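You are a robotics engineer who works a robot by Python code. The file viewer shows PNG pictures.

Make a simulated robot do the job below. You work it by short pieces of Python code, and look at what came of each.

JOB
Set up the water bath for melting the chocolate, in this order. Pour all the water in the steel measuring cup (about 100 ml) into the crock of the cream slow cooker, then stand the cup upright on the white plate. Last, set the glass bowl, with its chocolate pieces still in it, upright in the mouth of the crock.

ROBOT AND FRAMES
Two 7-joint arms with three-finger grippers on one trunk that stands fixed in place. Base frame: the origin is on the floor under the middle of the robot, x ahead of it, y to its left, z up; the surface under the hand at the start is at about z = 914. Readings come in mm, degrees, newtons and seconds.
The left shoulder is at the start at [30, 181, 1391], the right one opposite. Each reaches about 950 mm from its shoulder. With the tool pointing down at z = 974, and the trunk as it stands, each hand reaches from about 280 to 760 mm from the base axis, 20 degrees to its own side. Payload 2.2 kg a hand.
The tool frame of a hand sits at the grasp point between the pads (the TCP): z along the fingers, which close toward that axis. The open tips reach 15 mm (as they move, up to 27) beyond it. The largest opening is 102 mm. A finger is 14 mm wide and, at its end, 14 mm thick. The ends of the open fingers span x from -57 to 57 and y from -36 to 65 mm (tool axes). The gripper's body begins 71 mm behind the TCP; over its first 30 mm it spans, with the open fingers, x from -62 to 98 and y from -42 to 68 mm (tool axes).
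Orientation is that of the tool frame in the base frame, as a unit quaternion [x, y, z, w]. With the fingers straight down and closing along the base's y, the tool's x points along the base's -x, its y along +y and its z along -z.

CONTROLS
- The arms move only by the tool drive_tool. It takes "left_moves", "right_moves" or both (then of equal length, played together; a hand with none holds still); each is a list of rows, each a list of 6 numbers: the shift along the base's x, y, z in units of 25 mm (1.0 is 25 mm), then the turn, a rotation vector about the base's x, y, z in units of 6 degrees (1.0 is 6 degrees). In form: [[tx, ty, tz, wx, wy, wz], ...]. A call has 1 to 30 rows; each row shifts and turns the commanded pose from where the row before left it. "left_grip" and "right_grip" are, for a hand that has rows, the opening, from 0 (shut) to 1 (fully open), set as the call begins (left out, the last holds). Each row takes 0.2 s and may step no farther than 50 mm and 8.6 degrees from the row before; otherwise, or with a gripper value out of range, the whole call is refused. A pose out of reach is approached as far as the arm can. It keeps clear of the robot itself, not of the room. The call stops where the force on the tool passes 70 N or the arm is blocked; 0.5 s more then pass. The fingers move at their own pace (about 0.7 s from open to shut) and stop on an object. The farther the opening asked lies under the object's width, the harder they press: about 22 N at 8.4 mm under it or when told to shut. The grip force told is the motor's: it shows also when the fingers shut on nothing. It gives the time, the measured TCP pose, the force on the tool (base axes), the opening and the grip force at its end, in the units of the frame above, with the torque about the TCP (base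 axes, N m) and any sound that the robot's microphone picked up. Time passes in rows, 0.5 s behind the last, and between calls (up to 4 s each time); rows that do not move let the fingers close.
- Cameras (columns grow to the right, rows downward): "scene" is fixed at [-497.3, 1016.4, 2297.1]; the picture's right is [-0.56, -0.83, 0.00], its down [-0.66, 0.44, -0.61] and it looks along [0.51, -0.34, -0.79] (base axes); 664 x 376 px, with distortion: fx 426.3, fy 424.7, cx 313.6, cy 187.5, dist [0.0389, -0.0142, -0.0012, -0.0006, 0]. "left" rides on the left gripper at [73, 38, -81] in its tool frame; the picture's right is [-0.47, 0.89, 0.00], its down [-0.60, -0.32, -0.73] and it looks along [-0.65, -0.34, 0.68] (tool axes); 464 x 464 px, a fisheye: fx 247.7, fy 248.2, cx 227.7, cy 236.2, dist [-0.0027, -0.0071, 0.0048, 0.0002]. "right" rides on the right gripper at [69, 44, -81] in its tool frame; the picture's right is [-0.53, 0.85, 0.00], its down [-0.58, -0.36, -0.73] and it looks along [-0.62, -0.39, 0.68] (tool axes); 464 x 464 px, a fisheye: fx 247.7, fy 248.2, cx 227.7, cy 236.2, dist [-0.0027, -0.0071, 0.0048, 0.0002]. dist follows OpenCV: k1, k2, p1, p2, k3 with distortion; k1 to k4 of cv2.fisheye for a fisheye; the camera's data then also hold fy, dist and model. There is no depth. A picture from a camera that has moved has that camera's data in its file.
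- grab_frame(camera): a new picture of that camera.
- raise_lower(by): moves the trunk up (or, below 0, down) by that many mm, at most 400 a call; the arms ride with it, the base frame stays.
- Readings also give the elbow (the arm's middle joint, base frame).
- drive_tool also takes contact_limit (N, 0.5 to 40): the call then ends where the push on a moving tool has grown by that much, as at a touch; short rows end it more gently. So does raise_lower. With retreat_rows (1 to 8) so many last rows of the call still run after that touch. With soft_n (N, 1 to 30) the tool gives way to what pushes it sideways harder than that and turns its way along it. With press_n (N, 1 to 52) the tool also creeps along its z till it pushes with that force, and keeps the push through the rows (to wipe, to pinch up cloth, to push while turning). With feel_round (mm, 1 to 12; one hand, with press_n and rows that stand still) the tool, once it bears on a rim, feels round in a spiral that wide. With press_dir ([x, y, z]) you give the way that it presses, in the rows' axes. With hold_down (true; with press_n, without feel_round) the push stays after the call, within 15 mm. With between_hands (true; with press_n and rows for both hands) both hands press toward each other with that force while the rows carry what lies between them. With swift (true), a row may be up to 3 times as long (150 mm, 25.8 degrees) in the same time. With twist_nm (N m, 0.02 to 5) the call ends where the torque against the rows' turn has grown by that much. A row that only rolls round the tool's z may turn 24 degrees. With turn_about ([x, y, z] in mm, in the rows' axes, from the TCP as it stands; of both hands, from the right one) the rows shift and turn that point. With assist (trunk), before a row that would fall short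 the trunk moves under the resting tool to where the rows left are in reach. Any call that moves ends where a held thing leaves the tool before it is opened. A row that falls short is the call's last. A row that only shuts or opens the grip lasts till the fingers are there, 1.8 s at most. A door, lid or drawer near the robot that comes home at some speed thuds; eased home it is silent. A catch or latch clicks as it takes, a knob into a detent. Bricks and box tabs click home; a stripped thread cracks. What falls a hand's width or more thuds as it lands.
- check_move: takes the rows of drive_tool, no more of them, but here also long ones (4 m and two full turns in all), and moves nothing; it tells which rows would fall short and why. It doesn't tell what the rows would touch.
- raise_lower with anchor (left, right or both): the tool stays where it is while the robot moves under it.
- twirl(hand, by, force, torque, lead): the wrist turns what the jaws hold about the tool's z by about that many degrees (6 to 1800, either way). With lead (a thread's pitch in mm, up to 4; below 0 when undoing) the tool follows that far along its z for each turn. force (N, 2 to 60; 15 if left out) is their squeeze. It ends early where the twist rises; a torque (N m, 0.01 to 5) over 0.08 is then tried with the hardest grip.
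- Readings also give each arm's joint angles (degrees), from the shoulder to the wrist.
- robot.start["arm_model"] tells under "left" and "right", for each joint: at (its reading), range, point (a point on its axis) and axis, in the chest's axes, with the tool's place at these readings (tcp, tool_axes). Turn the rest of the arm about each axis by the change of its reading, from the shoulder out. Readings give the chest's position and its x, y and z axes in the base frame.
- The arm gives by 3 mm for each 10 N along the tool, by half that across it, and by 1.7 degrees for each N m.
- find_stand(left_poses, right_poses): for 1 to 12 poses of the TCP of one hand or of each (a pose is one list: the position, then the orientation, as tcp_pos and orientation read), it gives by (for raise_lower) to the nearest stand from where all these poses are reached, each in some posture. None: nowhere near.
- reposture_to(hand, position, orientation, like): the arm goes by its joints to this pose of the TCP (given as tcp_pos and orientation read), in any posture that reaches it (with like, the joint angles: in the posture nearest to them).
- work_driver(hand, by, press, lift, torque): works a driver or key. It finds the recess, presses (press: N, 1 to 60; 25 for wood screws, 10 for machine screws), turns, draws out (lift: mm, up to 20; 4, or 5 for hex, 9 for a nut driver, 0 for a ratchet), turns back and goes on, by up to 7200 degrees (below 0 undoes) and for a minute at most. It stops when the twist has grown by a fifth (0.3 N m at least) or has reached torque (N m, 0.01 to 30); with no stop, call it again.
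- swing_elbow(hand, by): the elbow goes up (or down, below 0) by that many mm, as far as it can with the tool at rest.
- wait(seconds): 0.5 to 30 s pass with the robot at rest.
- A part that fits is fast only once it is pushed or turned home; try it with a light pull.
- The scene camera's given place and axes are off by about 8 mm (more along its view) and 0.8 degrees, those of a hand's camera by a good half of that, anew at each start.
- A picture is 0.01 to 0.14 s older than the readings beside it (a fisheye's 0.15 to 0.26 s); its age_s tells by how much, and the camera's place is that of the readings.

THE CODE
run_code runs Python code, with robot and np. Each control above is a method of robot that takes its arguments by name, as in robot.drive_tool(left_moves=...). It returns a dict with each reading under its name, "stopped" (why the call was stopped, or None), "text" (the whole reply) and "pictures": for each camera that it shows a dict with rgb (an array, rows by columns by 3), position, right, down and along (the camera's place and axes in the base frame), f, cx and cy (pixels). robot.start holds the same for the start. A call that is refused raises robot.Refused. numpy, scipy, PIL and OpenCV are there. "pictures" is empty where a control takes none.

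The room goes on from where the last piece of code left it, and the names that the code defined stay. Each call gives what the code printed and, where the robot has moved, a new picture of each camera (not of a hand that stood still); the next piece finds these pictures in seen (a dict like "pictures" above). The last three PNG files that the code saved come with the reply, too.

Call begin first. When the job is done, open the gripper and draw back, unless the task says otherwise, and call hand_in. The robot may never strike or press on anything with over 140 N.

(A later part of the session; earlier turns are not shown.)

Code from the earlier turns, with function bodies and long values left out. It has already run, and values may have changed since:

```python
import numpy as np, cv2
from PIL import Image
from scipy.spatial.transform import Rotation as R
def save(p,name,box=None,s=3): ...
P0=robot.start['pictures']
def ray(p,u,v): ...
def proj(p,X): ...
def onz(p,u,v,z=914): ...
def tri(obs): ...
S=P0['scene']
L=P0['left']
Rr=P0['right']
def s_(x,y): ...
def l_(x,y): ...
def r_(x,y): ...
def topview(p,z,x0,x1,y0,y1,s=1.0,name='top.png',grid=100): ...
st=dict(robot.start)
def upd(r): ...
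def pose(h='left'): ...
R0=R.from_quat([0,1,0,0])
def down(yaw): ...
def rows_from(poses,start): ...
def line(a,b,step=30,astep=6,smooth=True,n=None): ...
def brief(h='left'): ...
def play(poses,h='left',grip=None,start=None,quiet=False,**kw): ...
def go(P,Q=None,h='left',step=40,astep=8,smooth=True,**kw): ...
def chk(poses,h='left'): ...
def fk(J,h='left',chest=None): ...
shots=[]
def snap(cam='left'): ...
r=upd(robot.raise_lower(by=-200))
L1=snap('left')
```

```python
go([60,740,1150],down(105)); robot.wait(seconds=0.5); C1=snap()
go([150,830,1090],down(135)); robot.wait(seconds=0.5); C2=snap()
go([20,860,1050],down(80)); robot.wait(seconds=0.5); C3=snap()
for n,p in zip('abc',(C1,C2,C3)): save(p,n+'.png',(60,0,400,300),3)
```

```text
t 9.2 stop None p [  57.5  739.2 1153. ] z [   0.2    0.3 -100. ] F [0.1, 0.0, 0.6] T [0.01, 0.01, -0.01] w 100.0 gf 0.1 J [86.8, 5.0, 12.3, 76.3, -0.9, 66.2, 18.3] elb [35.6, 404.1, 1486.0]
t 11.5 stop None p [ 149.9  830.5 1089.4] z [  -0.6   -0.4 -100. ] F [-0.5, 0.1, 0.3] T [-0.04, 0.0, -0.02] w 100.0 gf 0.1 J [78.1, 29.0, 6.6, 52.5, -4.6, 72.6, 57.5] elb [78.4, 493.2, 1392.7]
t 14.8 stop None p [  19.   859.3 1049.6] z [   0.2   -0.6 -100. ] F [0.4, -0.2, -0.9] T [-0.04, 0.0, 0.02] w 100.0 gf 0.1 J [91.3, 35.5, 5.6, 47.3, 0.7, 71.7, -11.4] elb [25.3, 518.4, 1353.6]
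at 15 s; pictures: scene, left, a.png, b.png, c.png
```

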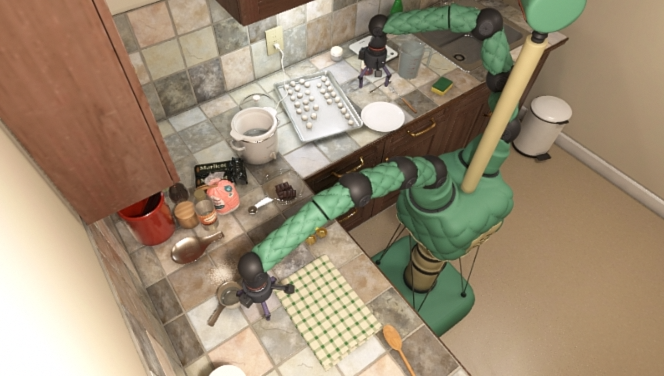

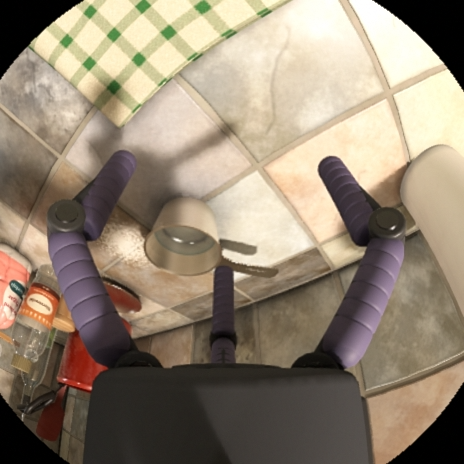

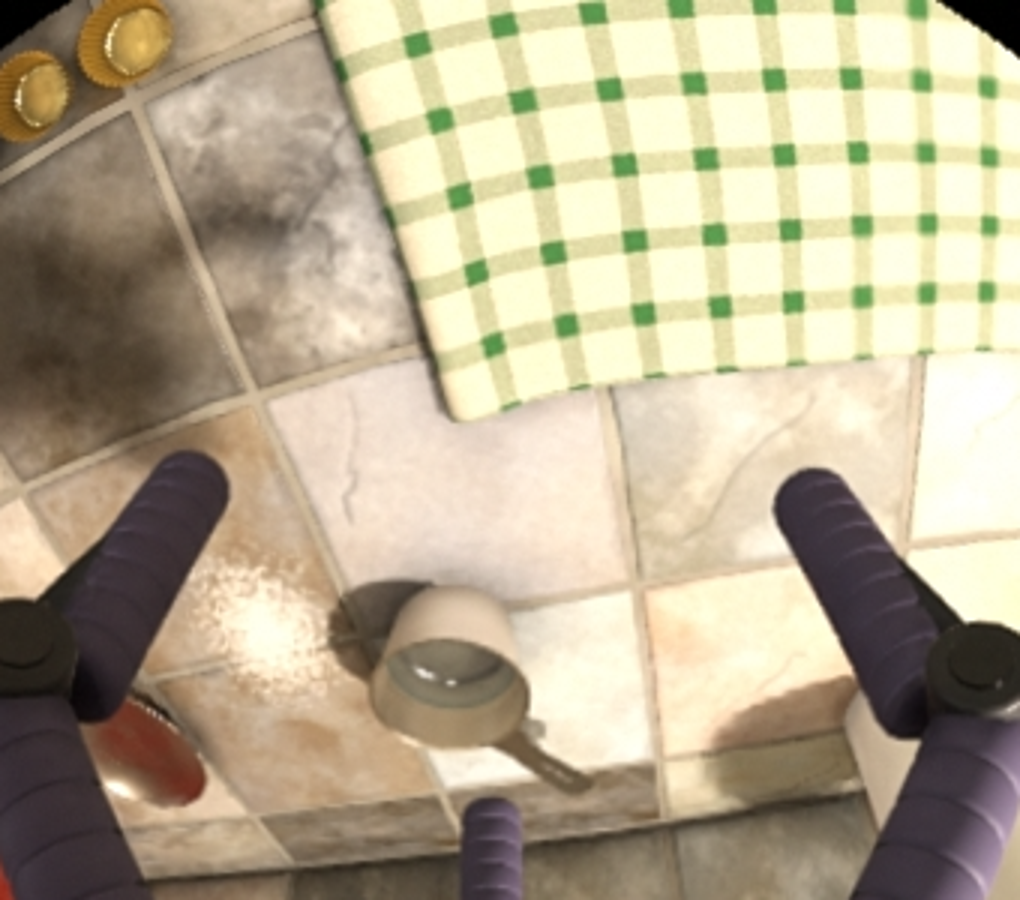

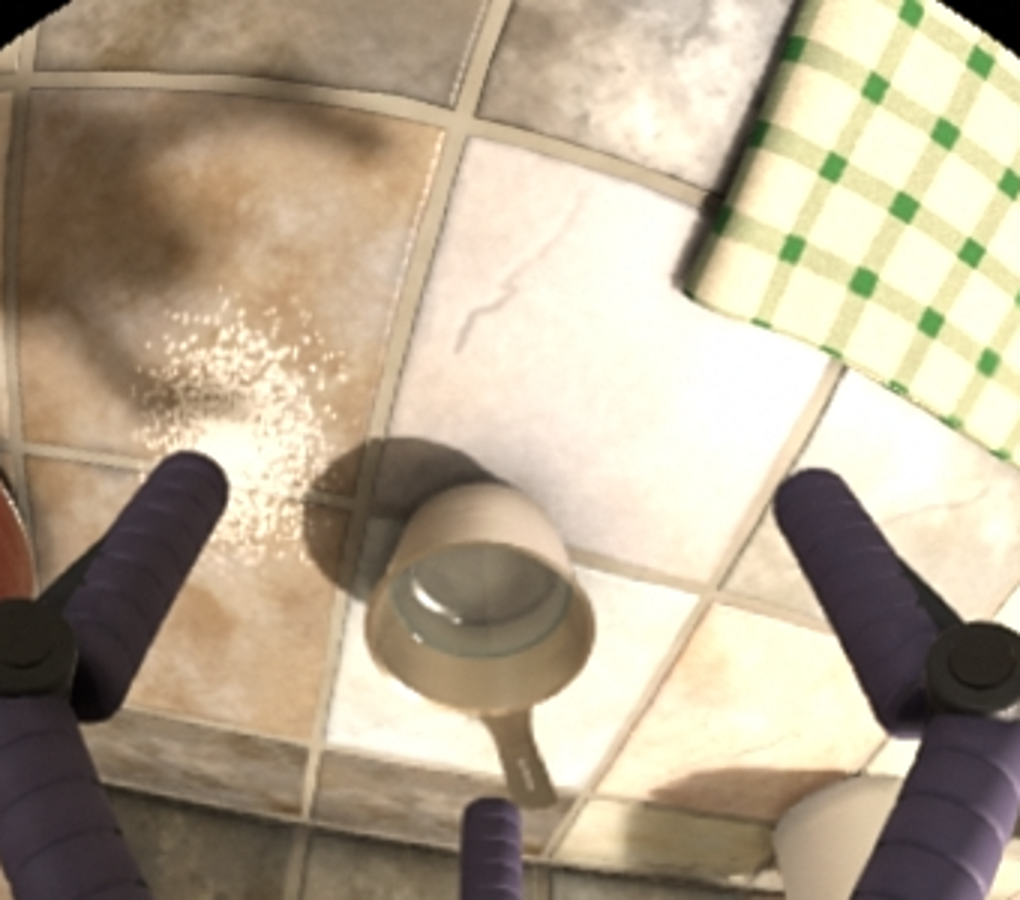

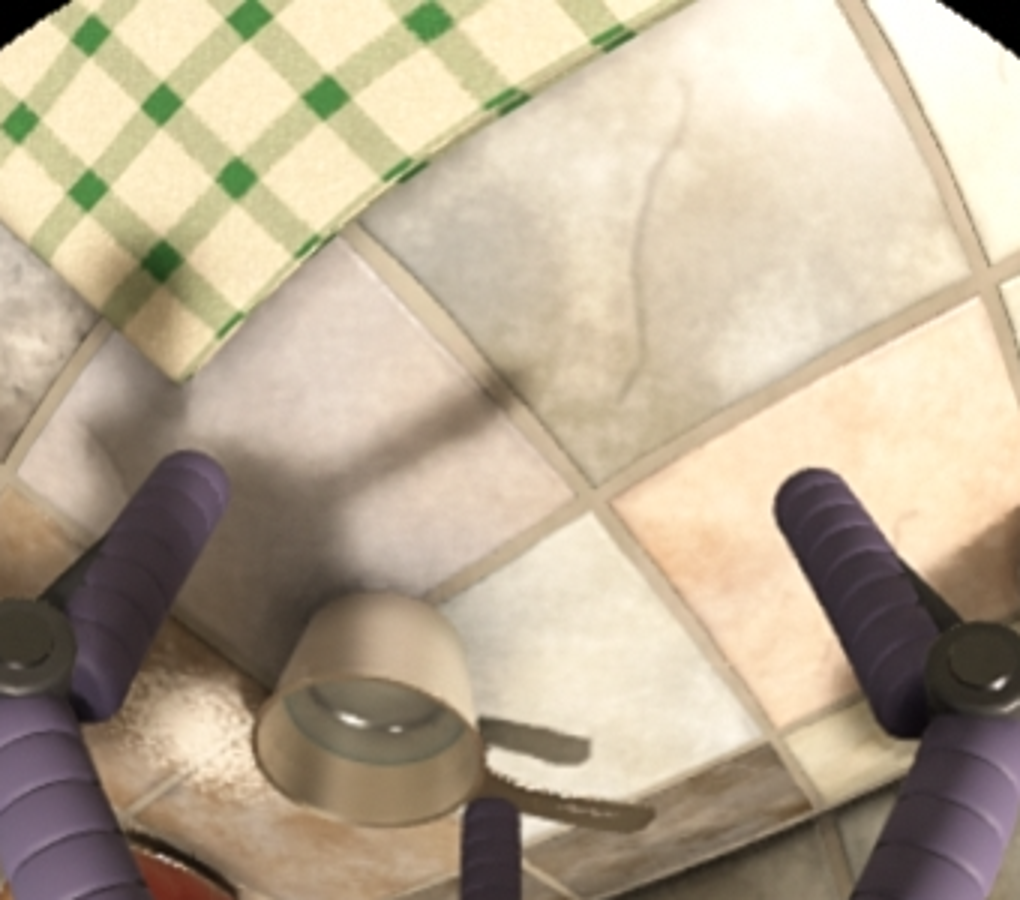

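```python
from scipy.optimize import least_squares
def projv(p,X): return proj(p,X)
def rays(p,uv):
    uv=np.atleast_2d(uv).astype(float)
    if p['model']!='fisheye':
        return np.array([ray(p,*x)[1] for x in uv])
    xd=(uv[:,0]-p['cx'])/p['f']; yd=(uv[:,1]-p['cy'])/p['fy']; td=np.maximum(np.hypot(xd,yd),1e-9); k=p['dist']; t=td.copy()
    for _ in range(8): t=td/(1+k[0]*t**2+k[1]*t**4+k[2]*t**6+k[3]*t**8)
    d=np.stack([np.sin(t)*xd/td,np.sin(t)*yd/td,np.cos(t)],1)
    return d@np.array([p['right'],p['down'],p['along']])
def corr(p,c):
    M=np.array([p['right'],p['down'],p['along']]).T
    M2=M@R.from_rotvec(np.radians(c[:3])).as_matrix()
    q=dict(p); q['position']=np.array(p['position'])+M@c[3:6]; q['right'],q['down'],q['along']=M2.T
    return q
gm=np.zeros((464,464),np.uint8); cv2.circle(gm,(228,236),265,255,-1)
for poly in ([(40,200),(120,140),(145,160),(100,250),(165,360),(80,380),(40,260)],[(315,150),(345,150),(415,210),(405,280),(365,375),(280,365),(345,240)],[(205,260),(242,260),(245,370),(205,370)],[(80,355),(375,355),(375,464),(80,464)]):
    cv2.fillPoly(gm,[np.array(poly)],0)
gm[:3]=0;gm[:,:3]=0;gm[:,-3:]=0
def matches(pa,pb,box,z=914,excl=(),hw=18,sr=12,stepg=22,thr=0.85):
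    x0,x1,y0,y1=box
    def tv(p):
        im=topview(p,z,x0,x1,y0,y1,1,None,0); q=dict(p); q['rgb']=gm if p['model']=='fisheye' else np.full(p['rgb'].shape[:2],255,np.uint8)
        m=topview(q,z,x0,x1,y0,y1,1,None,0)>250
        g=cv2.cvtColor(im,cv2.COLOR_RGB2GRAY).astype(np.float32); g=cv2.GaussianBlur(g,(0,0),1.2)-cv2.GaussianBlur(g,(0,0),6)
        return g,m
    A,ma=tv(pa);B,mb=tv(pb);out=[]
    for r in range(hw+sr,A.shape[0]-hw-sr-1,stepg):
        for c in range(hw+sr,A.shape[1]-hw-sr-1,stepg):
            X=np.array([x1-r,y1-c,z])
            if any(a<X[0]<b and cc<X[1]<d for a,b,cc,d in excl): continue
            if not ma[r-hw:r+hw+1,c-hw:c+hw+1].all() or not mb[r-hw-4:r+hw+5,c-hw-4:c+hw+5].all(): continue
            T=A[r-hw:r+hw+1,c-hw:c+hw+1]
            gx,gy=np.gradient(T); ev=np.linalg.eigvalsh([[np.mean(gx*gx),np.mean(gx*gy)],[np.mean(gx*gy),np.mean(gy*gy)]])
            if ev[0]<0.3*ev[1] or ev[0]<0.15: continue
            res=cv2.matchTemplate(B[r-hw-sr:r+hw+sr+1,c-hw-sr:c+hw+sr+1],T,cv2.TM_CCOEFF_NORMED)
            i,j=np.unravel_index(res.argmax(),res.shape)
            if res[i,j]<thr or i in(0,2*sr) or j in(0,2*sr): continue
            di=(res[i-1,j]-res[i+1,j])/(2*(res[i-1,j]-2*res[i,j]+res[i+1,j])); dj=(res[i,j-1]-res[i,j+1])/(2*(res[i,j-1]-2*res[i,j]+res[i,j+1]))
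            Y=np.array([x1-(r+i-sr+di),y1-(c+j-sr+dj),z])
            out.append(np.r_[proj(pa,X)[0],proj(pb,Y)[0]])
    return np.array(out)
import itertools
MM=[]
for a,b in itertools.combinations([L,L1,C1,C2,C3],2):
    m=matches(a,b,(-250,380,430,1100),excl=[(-240,125,540,810),(70,200,860,1040),(150,340,490,620)],thr=0.75)
    print(len(m),end=' ')
    if len(m): MM.append((a,b,m))
def hit(p,uv,z):
    d=rays(p,uv); return p['position']+d*((z-p['position'][2])/d[:,2:3])
def res_cal(x,MM):
    o=[]
    for a,b,m in MM:
        o.append((hit(corr(a,x),m[:,:2],x[6])-hit(corr(b,x),m[:,2:],x[6]))[:,:2].ravel())
    return np.r_[np.concatenate(o),x[:3]/0.4,x[3:6]/4,(x[6]-914)/2]
x0=np.r_[np.zeros(6),914]
s=least_squares(res_cal,x0,args=(MM,),loss='soft_l1',f_scale=1.0)
print(np.round(s.x,2).tolist(),np.median(abs(res_cal(x0,MM))),np.median(abs(s.fun)))
CAL={'left':s.x[:6],'right':np.zeros(6),'scene':np.zeros(6)}
```

```text
117 91 29 34 55 23 16 32 48 7 [-0.37, 0.1, 0.31, 0.48, 1.74, -8.69, 916.1] 2.9069958259740645 0.7257466981647553
at 15 s; pictures: none, as the robot has not moved
```

```python
def cc(p): return corr(p,CAL[p.get('cam','scene')])
tp,tq=C2['tcp']
tips=np.array([[0,57,8],[49.4,-28.5,8],[-49.4,-28.5,8]])
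print(proj(C2,tp+tq.apply(tips)).tolist()); print(proj(cc(C2),tp+tq.apply(tips)).tolist())
print([(60+x/3-.33,y/3-.33) for x,y in[(190,490),(815,508),(491,828)]])
def crop_pts(pts,ox,oy,s): return np.array([(ox+(x+.5)/s-.5,oy+(y+.5)/s-.5) for x,y in pts])
def circ(c,r,n=120):
    a=np.linspace(0,2*np.pi,n); return np.stack([c[0]+r*np.cos(a),c[1]+r*np.sin(a),np.full(n,c[2])],1)
def fitcirc(obs,x0,fixz=None):
    def f(x):
        z=x[2] if fixz is None else fixz
        return np.concatenate([np.linalg.norm(hit(p,uv,z)[:,:2]-x[:2],axis=1)-x[3] for p,uv in obs])
    s=least_squares(f,x0,loss='soft_l1'); print('circle',s.x,'rms',np.sqrt(np.mean(s.fun**2)).round(2)); return s.x
rim1=crop_pts([(371,690),(385,655),(440,639),(500,657),(529,700),(510,735),(455,749),(400,735)],60,0,3)
rim2=crop_pts([(365,625),(400,567),(475,540),(550,562),(596,630),(560,692),(485,714),(405,690)],60,0,3)
rim3=crop_pts([(254,740),(280,692),(350,675),(440,700),(487,765),(450,812),(380,826),(295,800)],60,0,3)
for f in(lambda p:p,cc):
    cup=fitcirc([(f(C1),rim1),(f(C2),rim2),(f(C3),rim3)],[133,921,965,40])
    print('handle',tri([(f(C1),*crop_pts([(583,785)],60,0,3)[0]),(f(C2),*crop_pts([(540,805)],60,0,3)[0]),(f(C3),*crop_pts([(650,820)],60,0,3)[0]),(f(L),180+910/4,124/4)]))
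def overlay(p,curves,name,box=None,s=4,col=None):
    box=box or (0,0,p['rgb'].shape[1],p['rgb'].shape[0])
    im=np.array(Image.fromarray(p['rgb']).crop(box).resize((int((box[2]-box[0])*s),int((box[3]-box[1])*s)),Image.BICUBIC))
    cols=[(255,0,0),(0,160,255),(0,200,0),(255,0,255),(255,160,0)]
    for i,C in enumerate(curves):
        uv=(proj(p,C)+.5-box[:2])*s-.5
        for u,v in uv: cv2.circle(im,(int(round(u)),int(round(v))),1,cols[i%5],-1)
    if name: Image.fromarray(im).save(name)
    return im
ims=[overlay(cc(p),[circ(cup[:3],cup[3],60),circ([cup[0],cup[1],916],31,60)],None,b,5) for p,b in((C1,(160,170,280,290)),(C2,(160,150,280,270)),(C3,(130,180,250,300)))]
Image.fromarray(np.hstack(ims)).save('a.png')
```

```text
[[338.80210518216353, 176.19431814884], [115.18979092837611, 169.28456497039252], [223.16458021328498, 282.17550094311247]]
[[329.4907831093101, 174.6256160413529], [121.40650130983713, 169.45908288227616], [222.4906356375813, 275.8619421460242]]
[(123.00333333333334, 163.00333333333333), (331.3366666666667, 169.00333333333333), (223.33666666666664, 275.67)]
circle [128.4 924.5 967.2  41.3] rms 1.0
handle (array([  70.4, 1022.2,  961.8]), [2.9, 0.5, 1.8, 3.3])
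circle [127.8 923.8 972.8  42.2] rms 1.19
handle (array([  69.7, 1025.3,  967.3]), [2.5, 1.3, 1.3, 1.7])
at 15 s; pictures: a.png
```

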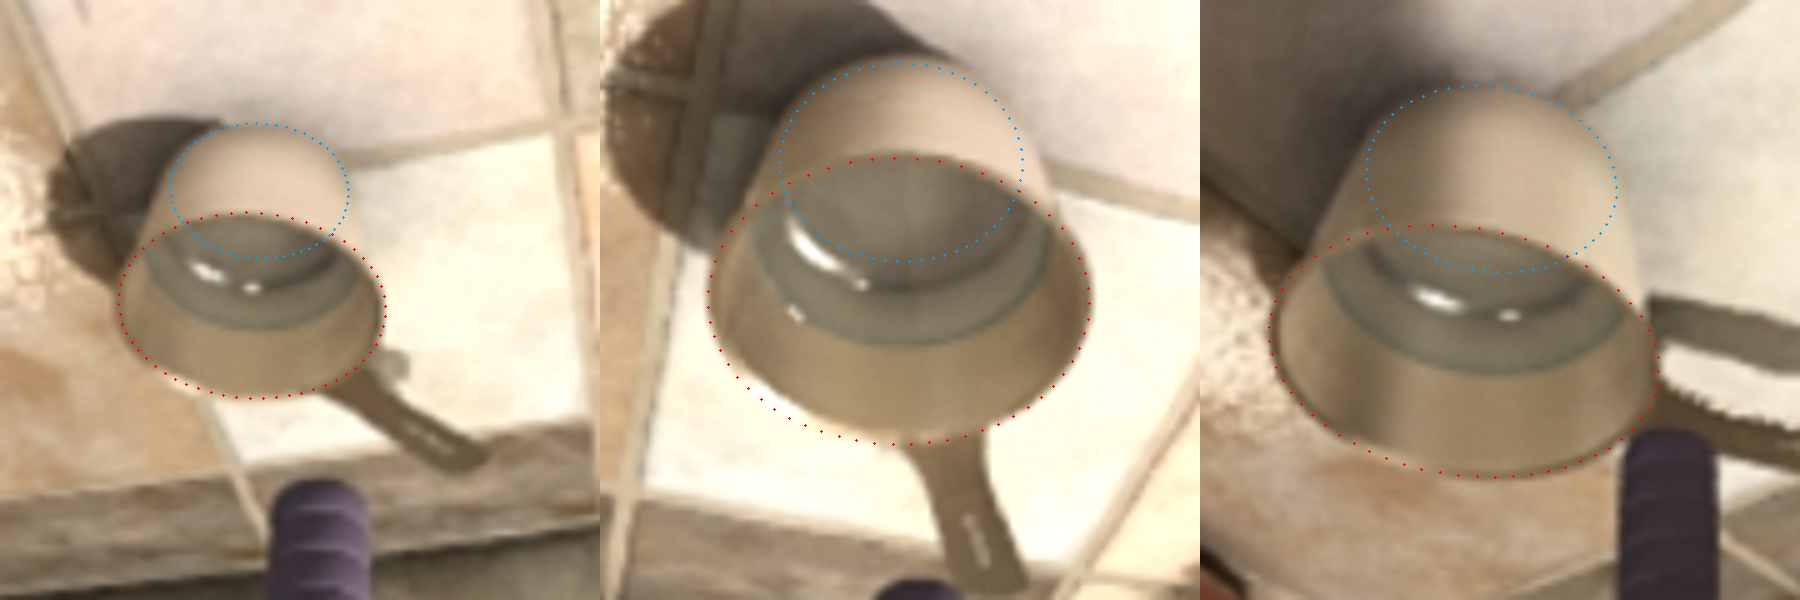

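```python
go([100,700,1130],down(60))
go([330,600,1070],down(0)); robot.wait(seconds=0.5); B1=snap()
go([350,460,1070],down(70)); robot.wait(seconds=0.5); B2=snap()
go([450,450,1070],down(130)); robot.wait(seconds=0.5); B3=snap()
for n,p in zip('abc',(B1,B2,B3)): save(p,n+'.png',(60,60,400,360),4)
```

```text
t 17.5 stop None p [ 101.6  699.2 1130.7] z [  -0.2    0.3 -100. ] F [-0.2, 0.1, -0.9] T [0.0, 0.0, 0.0] w 100.0 gf 0.0 J [80.7, -0.9, 16.4, 84.1, -3.7, 60.3, -19.4] elb [42.7, 381.3, 1496.7]
t 20.6 stop None p [ 330.5  600.6 1067. ] z [  -0.    -0.6 -100. ] F [0.5, 1.0, 0.4] T [-0.02, 0.02, 0.02] w 100.0 gf 0.1 J [50.2, 4.1, 21.2, 86.7, -15.5, 53.4, -42.6] elb [112.5, 390.8, 1475.6]
t 24.4 stop None p [ 349.3  459.3 1071.5] z [  -0.3    0.  -100. ] F [-0.4, 0.5, 0.3] T [0.02, 0.0, -0.01] w 100.0 gf 0.0 J [34.9, -9.7, 30.6, 100.3, -22.1, 49.1, 48.1] elb [87.2, 338.0, 1503.2]
t 27.7 stop None p [ 450.2  450.2 1069.5] z [  -0.6    0.1 -100. ] F [0.2, 1.2, 0.1] T [0.05, 0.01, 0.01] w 100.0 gf 0.0 J [27.0, 2.8, 31.1, 83.5, -22.1, 55.5, 114.5] elb [158.1, 352.2, 1470.0]
at 28 s; pictures: scene, left, a.png, b.png, c.png
```

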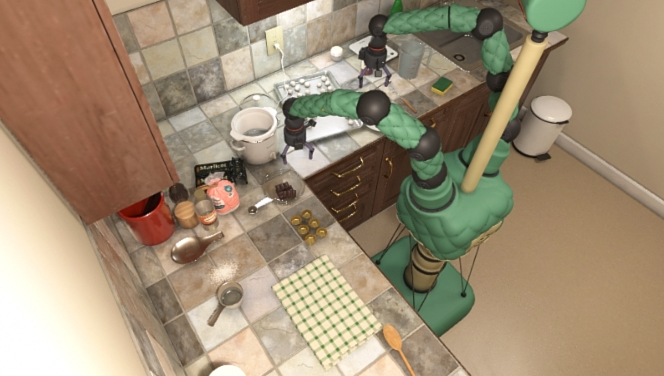

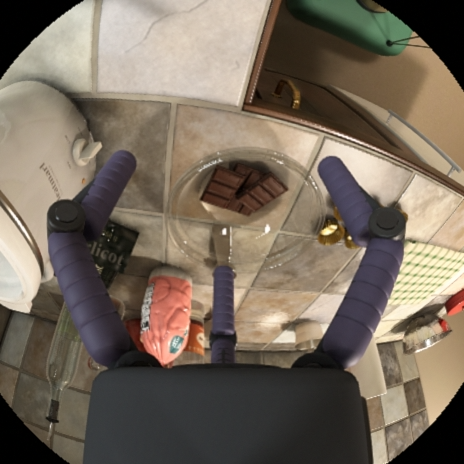

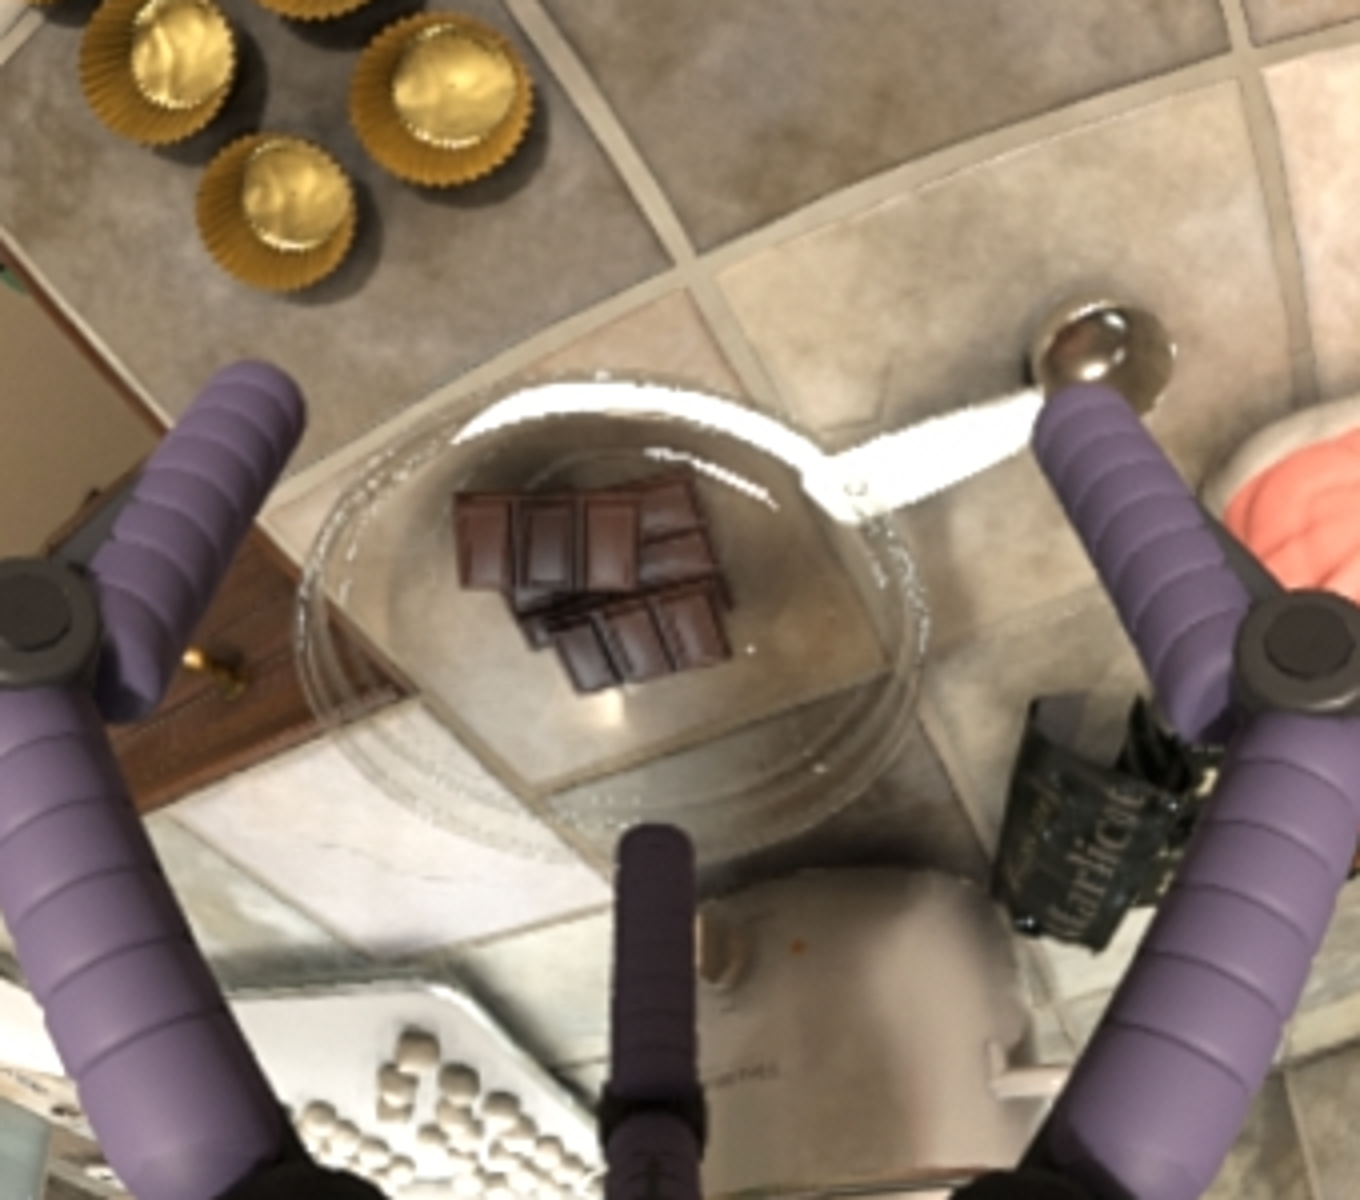

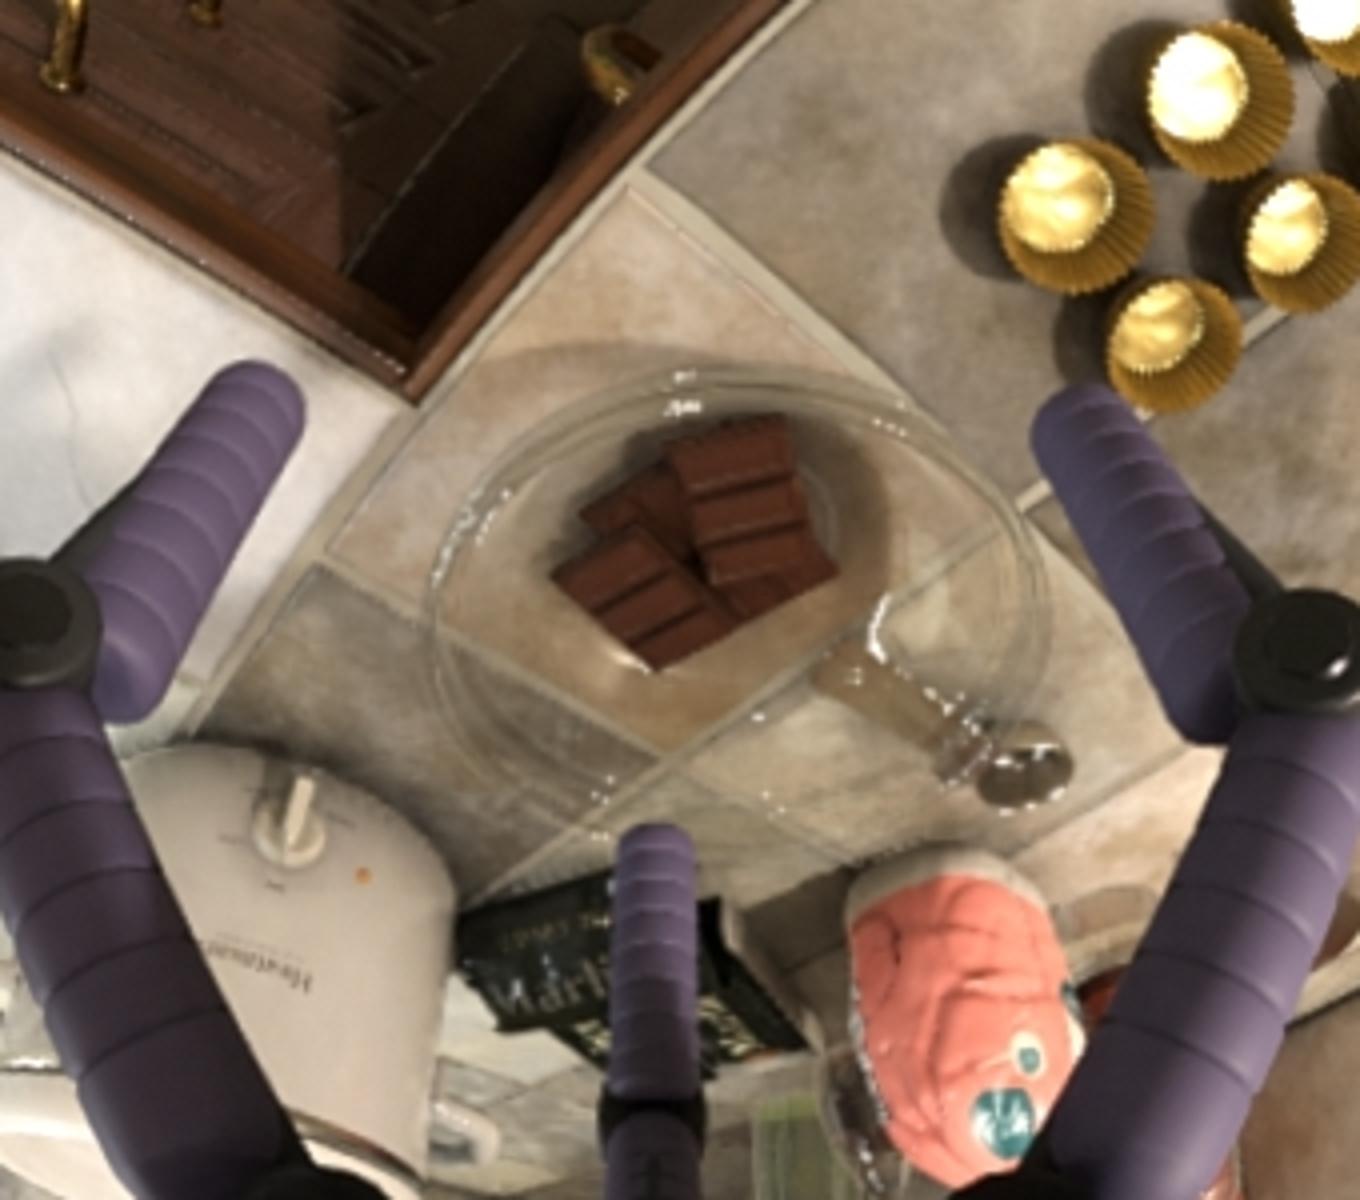

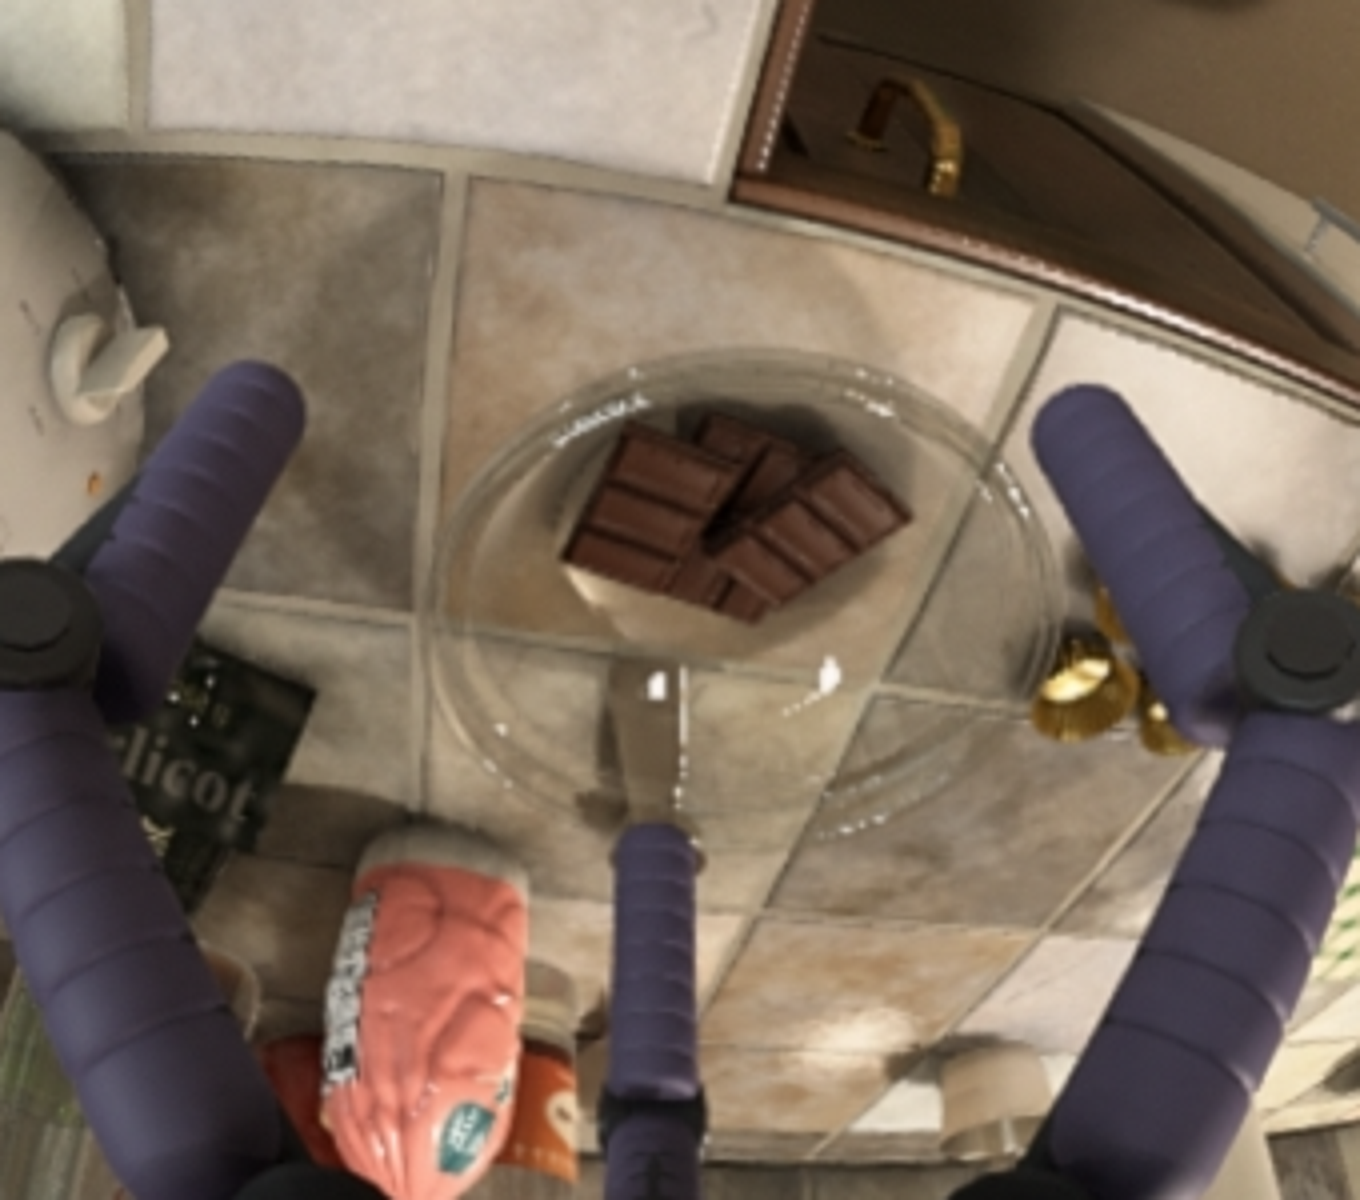

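```python
rb1=crop_pts([(293,630),(330,510),(450,405),(600,371),(750,398),(900,530),(931,630),(900,740),(790,840),(520,858),(400,810),(325,735)],60,60,4)
rb2=crop_pts([(421,620),(455,510),(560,405),(720,361),(880,390),(1010,490),(1052,600),(1030,720),(470,760),(580,835)],60,60,4)
rb3=crop_pts([(423,610),(460,490),(570,390),(740,346),(900,375),(1030,490),(1066,590),(1030,720),(860,832),(490,770),(440,700)],60,60,4)
bowl=fitcirc([(cc(B1),rb1),(cc(B2),rb2),(cc(B3),rb3)],[420,540,985,80])
print('oil tip',tri([(cc(L),425.7,308.7),(cc(B3),50,445),(cc(L1),444,377)]))
go([470,450,1180],down(90))
go([630,400,1170],down(80)); robot.wait(seconds=0.5); K1=snap()
go([630,500,1150],down(30)); robot.wait(seconds=0.5); K2=snap()
go([560,560,1180],down(0)); robot.wait(seconds=0.5); K3=snap()
for n,p in zip('abc',(K1,K2,K3)): save(p,n+'.png',(60,60,400,360),4)
```

```text
circle [407.5 538.8 976.1  87.1] rms 2.58
oil tip (array([ 711.1,  907.9, 1279.1]), [7.3, 2.6, 8.2])
t 30.3 stop None p [ 470.   450.3 1180. ] z [   0.3   -0.3 -100. ] F [1.0, 0.1, 0.7] T [-0.02, 0.01, 0.0] w 100.0 gf 0.0 J [22.0, 3.1, 21.9, 78.0, -19.6, 69.9, 73.6] elb [147.0, 341.8, 1495.8]
t 32.3 stop None p [ 629.1  398.4 1170.4] z [  -0.2   -0.1 -100. ] F [0.8, 0.1, -0.3] T [0.01, -0.04, 0.0] w 100.0 gf 0.0 J [12.4, 33.0, 12.1, 49.3, -19.8, 81.4, 70.0] elb [283.7, 321.5, 1416.4]
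t 35.4 stop None p [ 630.9  502.9 1150. ] z [   0.3   -0.3 -100. ] F [-0.3, 0.7, -0.2] T [-0.01, -0.02, -0.01] w 100.0 gf 0.1 J [21.5, 44.8, 3.6, 37.7, -18.5, 86.1, 8.3] elb [305.2, 361.8, 1369.1]
t 37.7 stop None p [ 558.7  559.6 1179.1] z [  -0.    -0.2 -100. ] F [0.1, 0.4, 0.4] T [-0.02, 0.0, -0.01] w 100.0 gf 0.1 J [27.8, 33.6, 5.3, 47.7, -17.7, 84.0, -27.6] elb [251.7, 386.8, 1411.9]
at 38 s; pictures: scene, left, a.png, b.png, c.png
```

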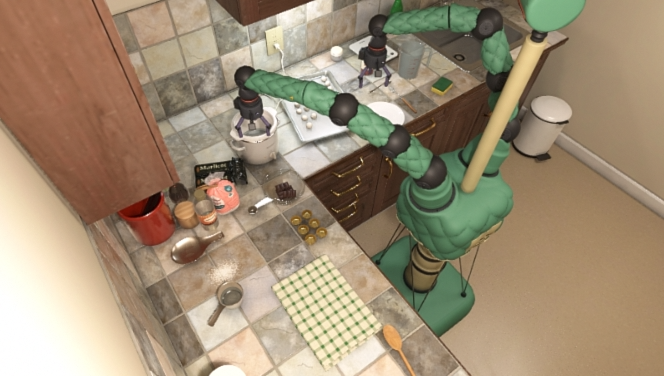

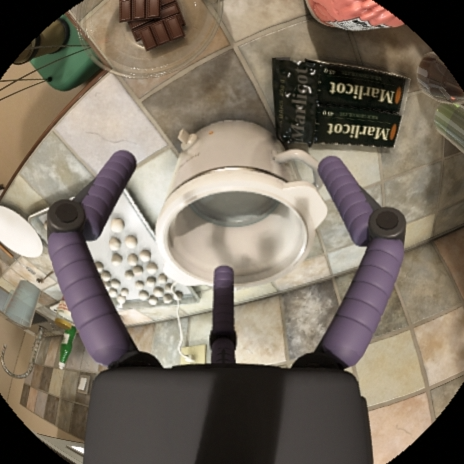

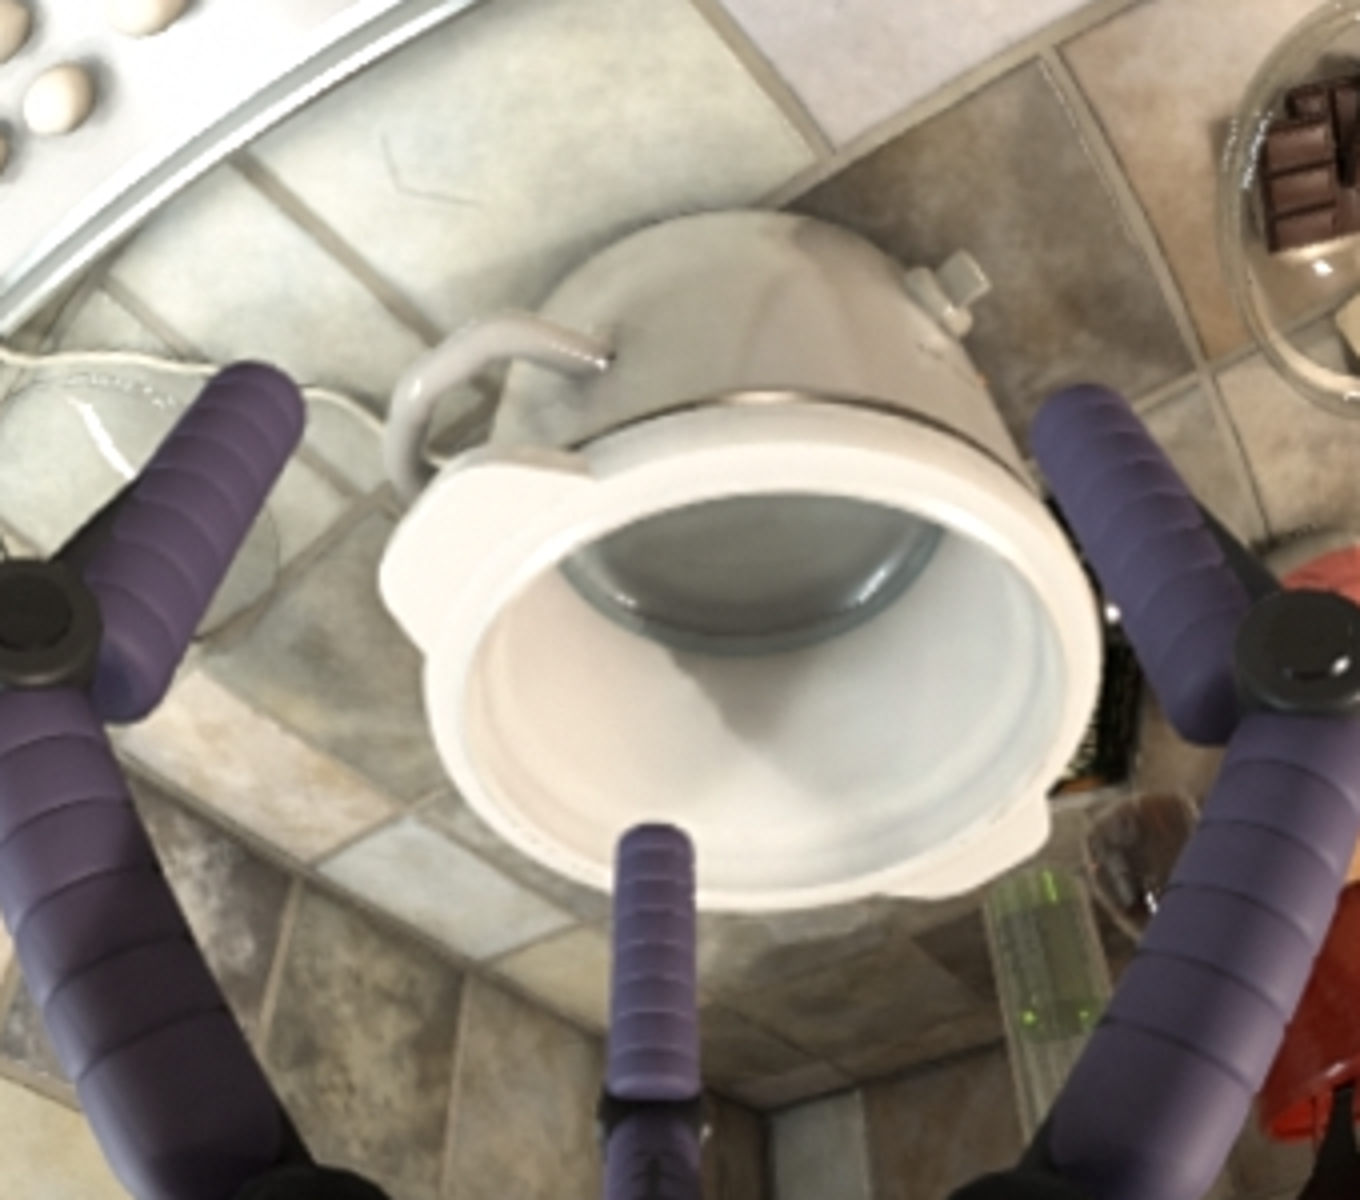

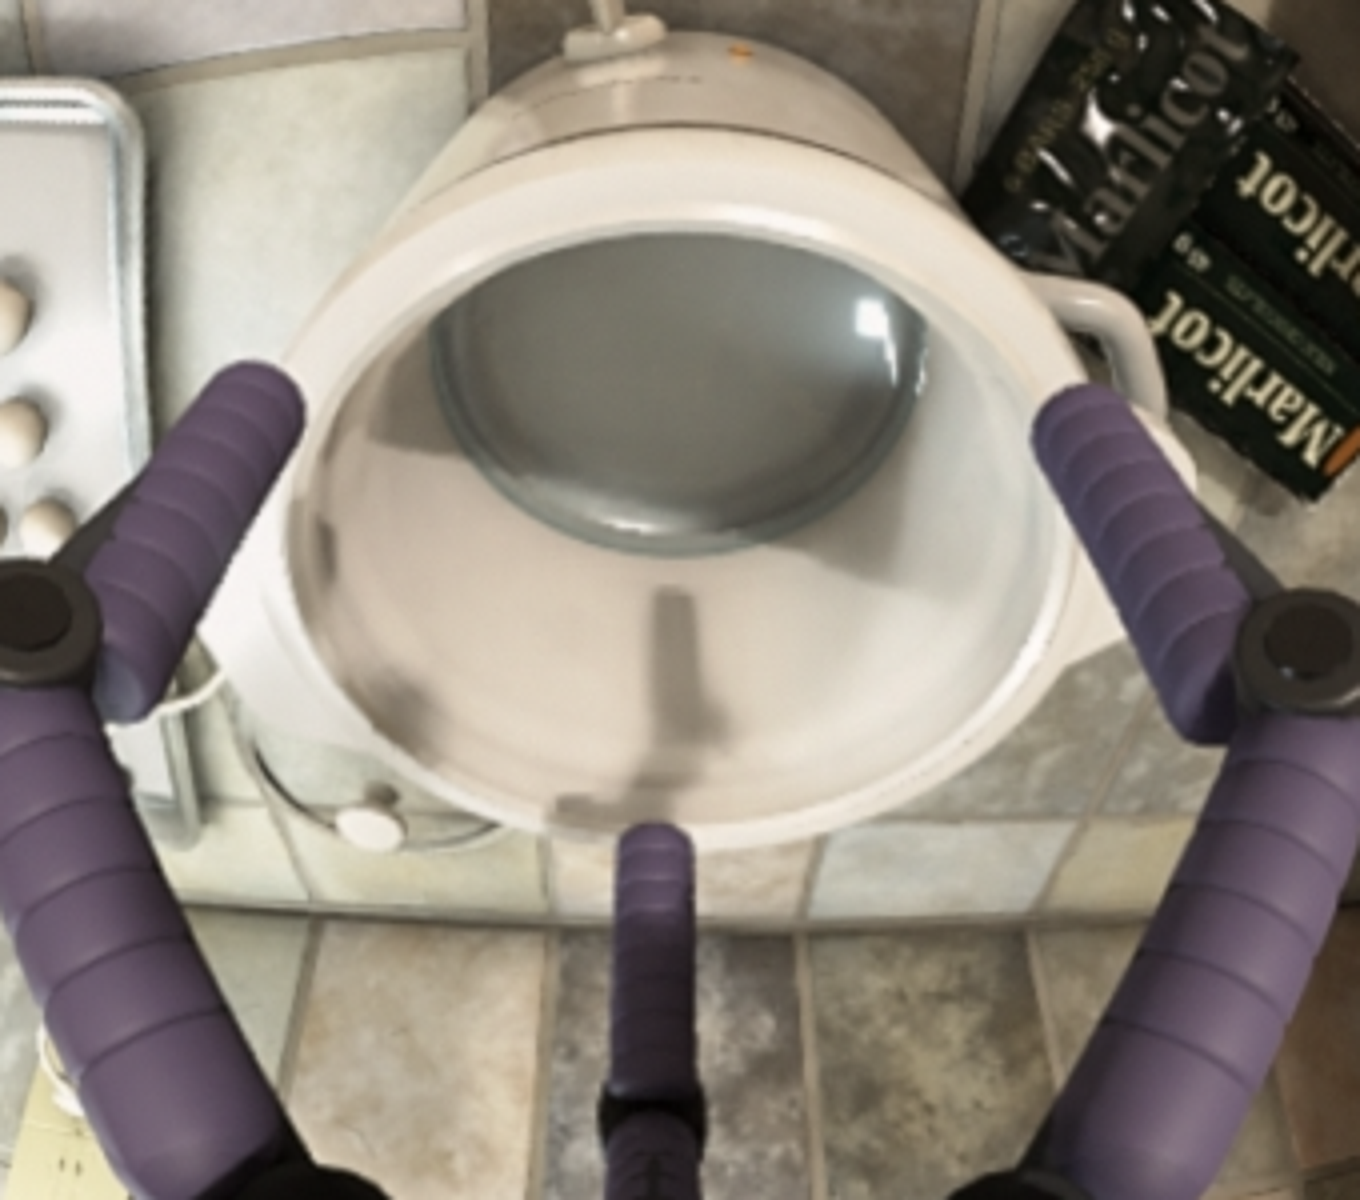

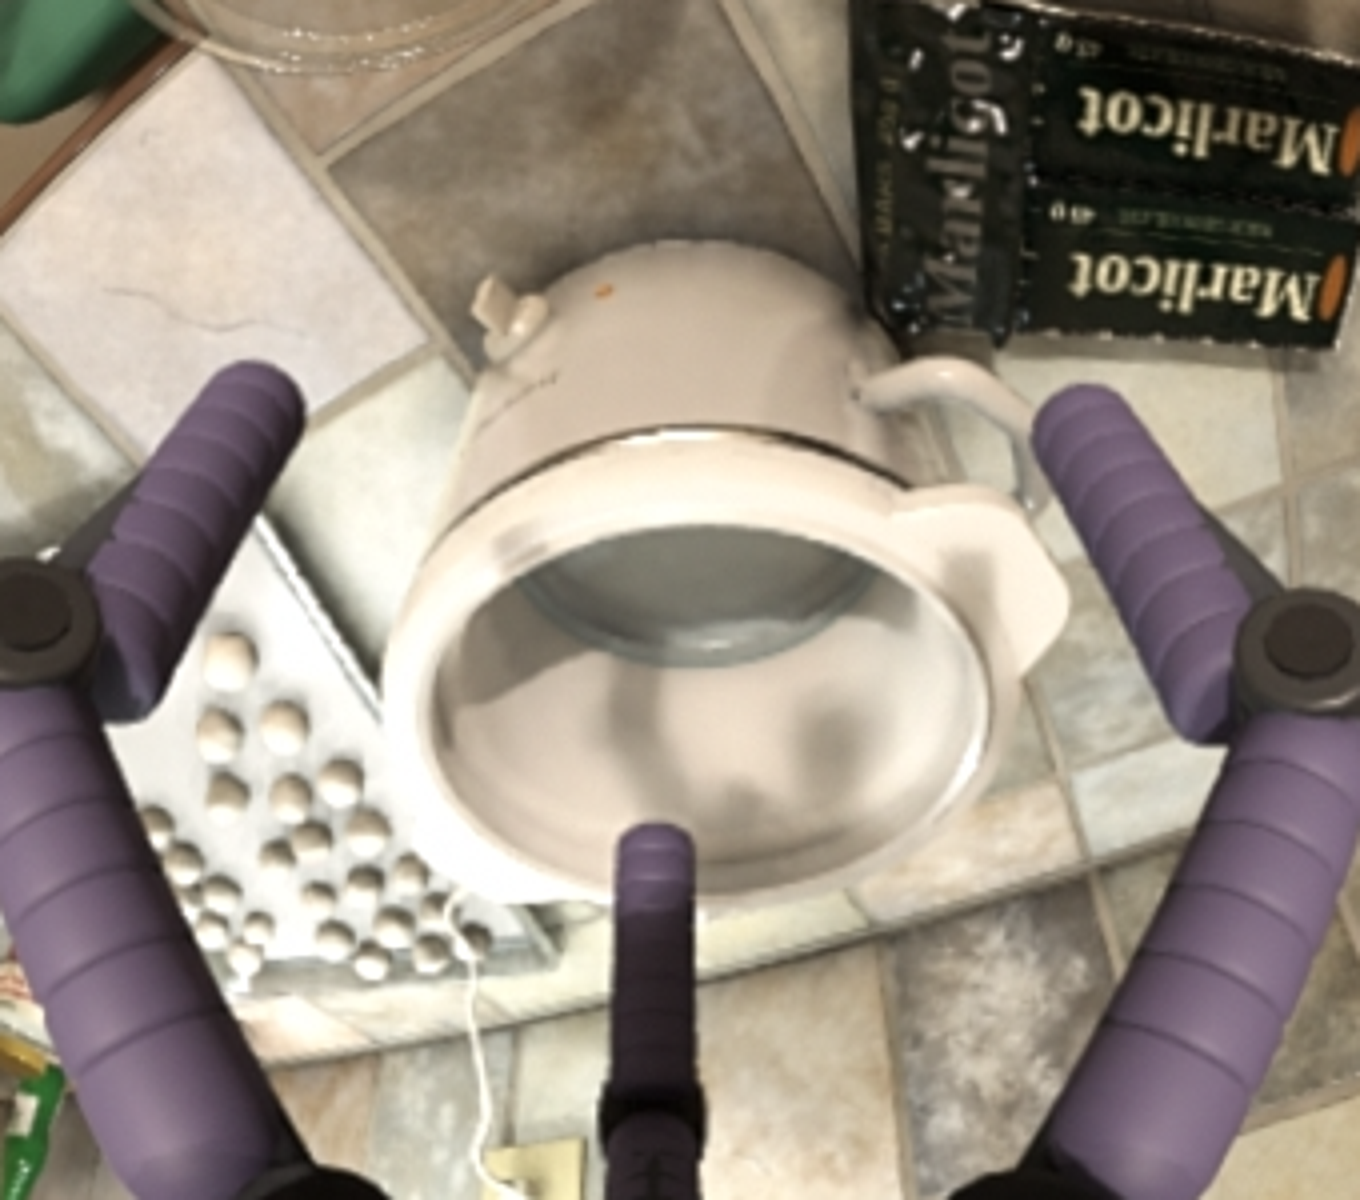

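```python
MM2=list(MM)
ex=[(-240,125,540,810),(150,340,490,620),(300,540,430,650),(590,900,380,640),(-500,455,-500,445),(560,1100,-50,340),(440,900,690,1200),(380,470,590,730)]
for a,b in itertools.combinations([L,L1,B1,B2,B3,K1,K2,K3],2):
    m=matches(a,b,(150,900,100,850),excl=ex,thr=0.8,stepg=16,hw=14,sr=14)
    print(len(m),end=' ')
    if len(m): MM2.append((a,b,m))
s=least_squares(res_cal,s.x,args=(MM2,),loss='cauchy',f_scale=1.0)
print(np.round(s.x,2).tolist(),np.median(abs(s.fun)))
CAL['left']=s.x[:6]
ki1=crop_pts([(466,700),(490,620),(560,558),(660,512),(790,491),(900,505),(990,550),(1050,620),(1065,690),(1030,780),(900,862),(750,888),(560,845),(490,775)],60,60,4)
ki2=crop_pts([(283,540),(320,410),(430,305),(560,240),(690,222),(830,248),(950,315),(1060,480),(1068,570),(1020,680),(900,780),(750,830),(500,795),(380,730),(310,640)],60,60,4)
ki3=crop_pts([(425,700),(460,620),(560,552),(710,520),(850,548),(950,620),(988,700),(960,790),(860,865),(740,893),(560,872),(460,800)],60,60,4)
ko1=crop_pts([(424,680),(450,750),(530,850),(750,912),(1080,730),(1102,650),(1080,560)],60,60,4)
ko2=crop_pts([(1050,680),(950,775),(750,848),(450,805),(280,370)],60,60,4)
ko3=crop_pts([(383,700),(400,790),(1015,700),(985,785),(870,875),(750,905)],60,60,4)
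crock=fitcirc([(cc(K1),ki1),(cc(K2),ki2),(cc(K3),ki3)],[700,500,1065,75])
crocko=fitcirc([(cc(K1),ko1),(cc(K2),ko2),(cc(K3),ko3)],[700,500,1065,85])
w1=crop_pts([(562,570),(620,625),(750,655),(860,625),(942,535)],60,60,4)
w2=crop_pts([(430,330),(450,430),(540,520),(670,556),(800,520),(890,440),(925,330)],60,60,4)
w3=crop_pts([(522,585),(590,640),(700,667),(800,640),(878,575)],60,60,4)
wat=fitcirc([(cc(K1),w1),(cc(K2),w2),(cc(K3),w3)],[700,500,960,65])
bowl=fitcirc([(cc(B1),rb1),(cc(B2),rb2),(cc(B3),rb3)],[420,540,985,80])
cup=fitcirc([(cc(C1),rim1),(cc(C2),rim2),(cc(C3),rim3)],[133,921,965,40])
ims=[overlay(cc(p),[circ(crock[:3],crock[3]),circ(crocko[:3],crocko[3]),circ(wat[:3],wat[3])],None,(110,80,360,300),2.6) for p in(K1,K2,K3)]
ims2=[overlay(cc(p),[circ(bowl[:3],bowl[3])],None,(110,80,360,300),2.6) for p in(B1,B2,B3)]
Image.fromarray(np.vstack([np.hstack(ims),np.hstack(ims2)])).save('a.png')
```

```text
73 26 52 46 5 2 23 21 26 20 6 4 15 5 17 20 4 9 10 3 8 16 25 9 21 24 17 25 [-0.22, -0.05, 0.43, 0.3, 70.31, -71.28, 1009.18] 0.7946085478971554
circle [ 679.2  506.9 1176.2   81.4] rms 1.96
circle [2216.5  979.8 1352.  1764.7] rms 4.48
circle [2285045.3  719223.4    1327.3 2394894.1] rms 4.85
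circle [ 408.6  538.6 1068.4   86.9] rms 2.34
circle [  63.3  937.2 1266.5  217. ] rms 6.0
at 38 s; pictures: a.png
```

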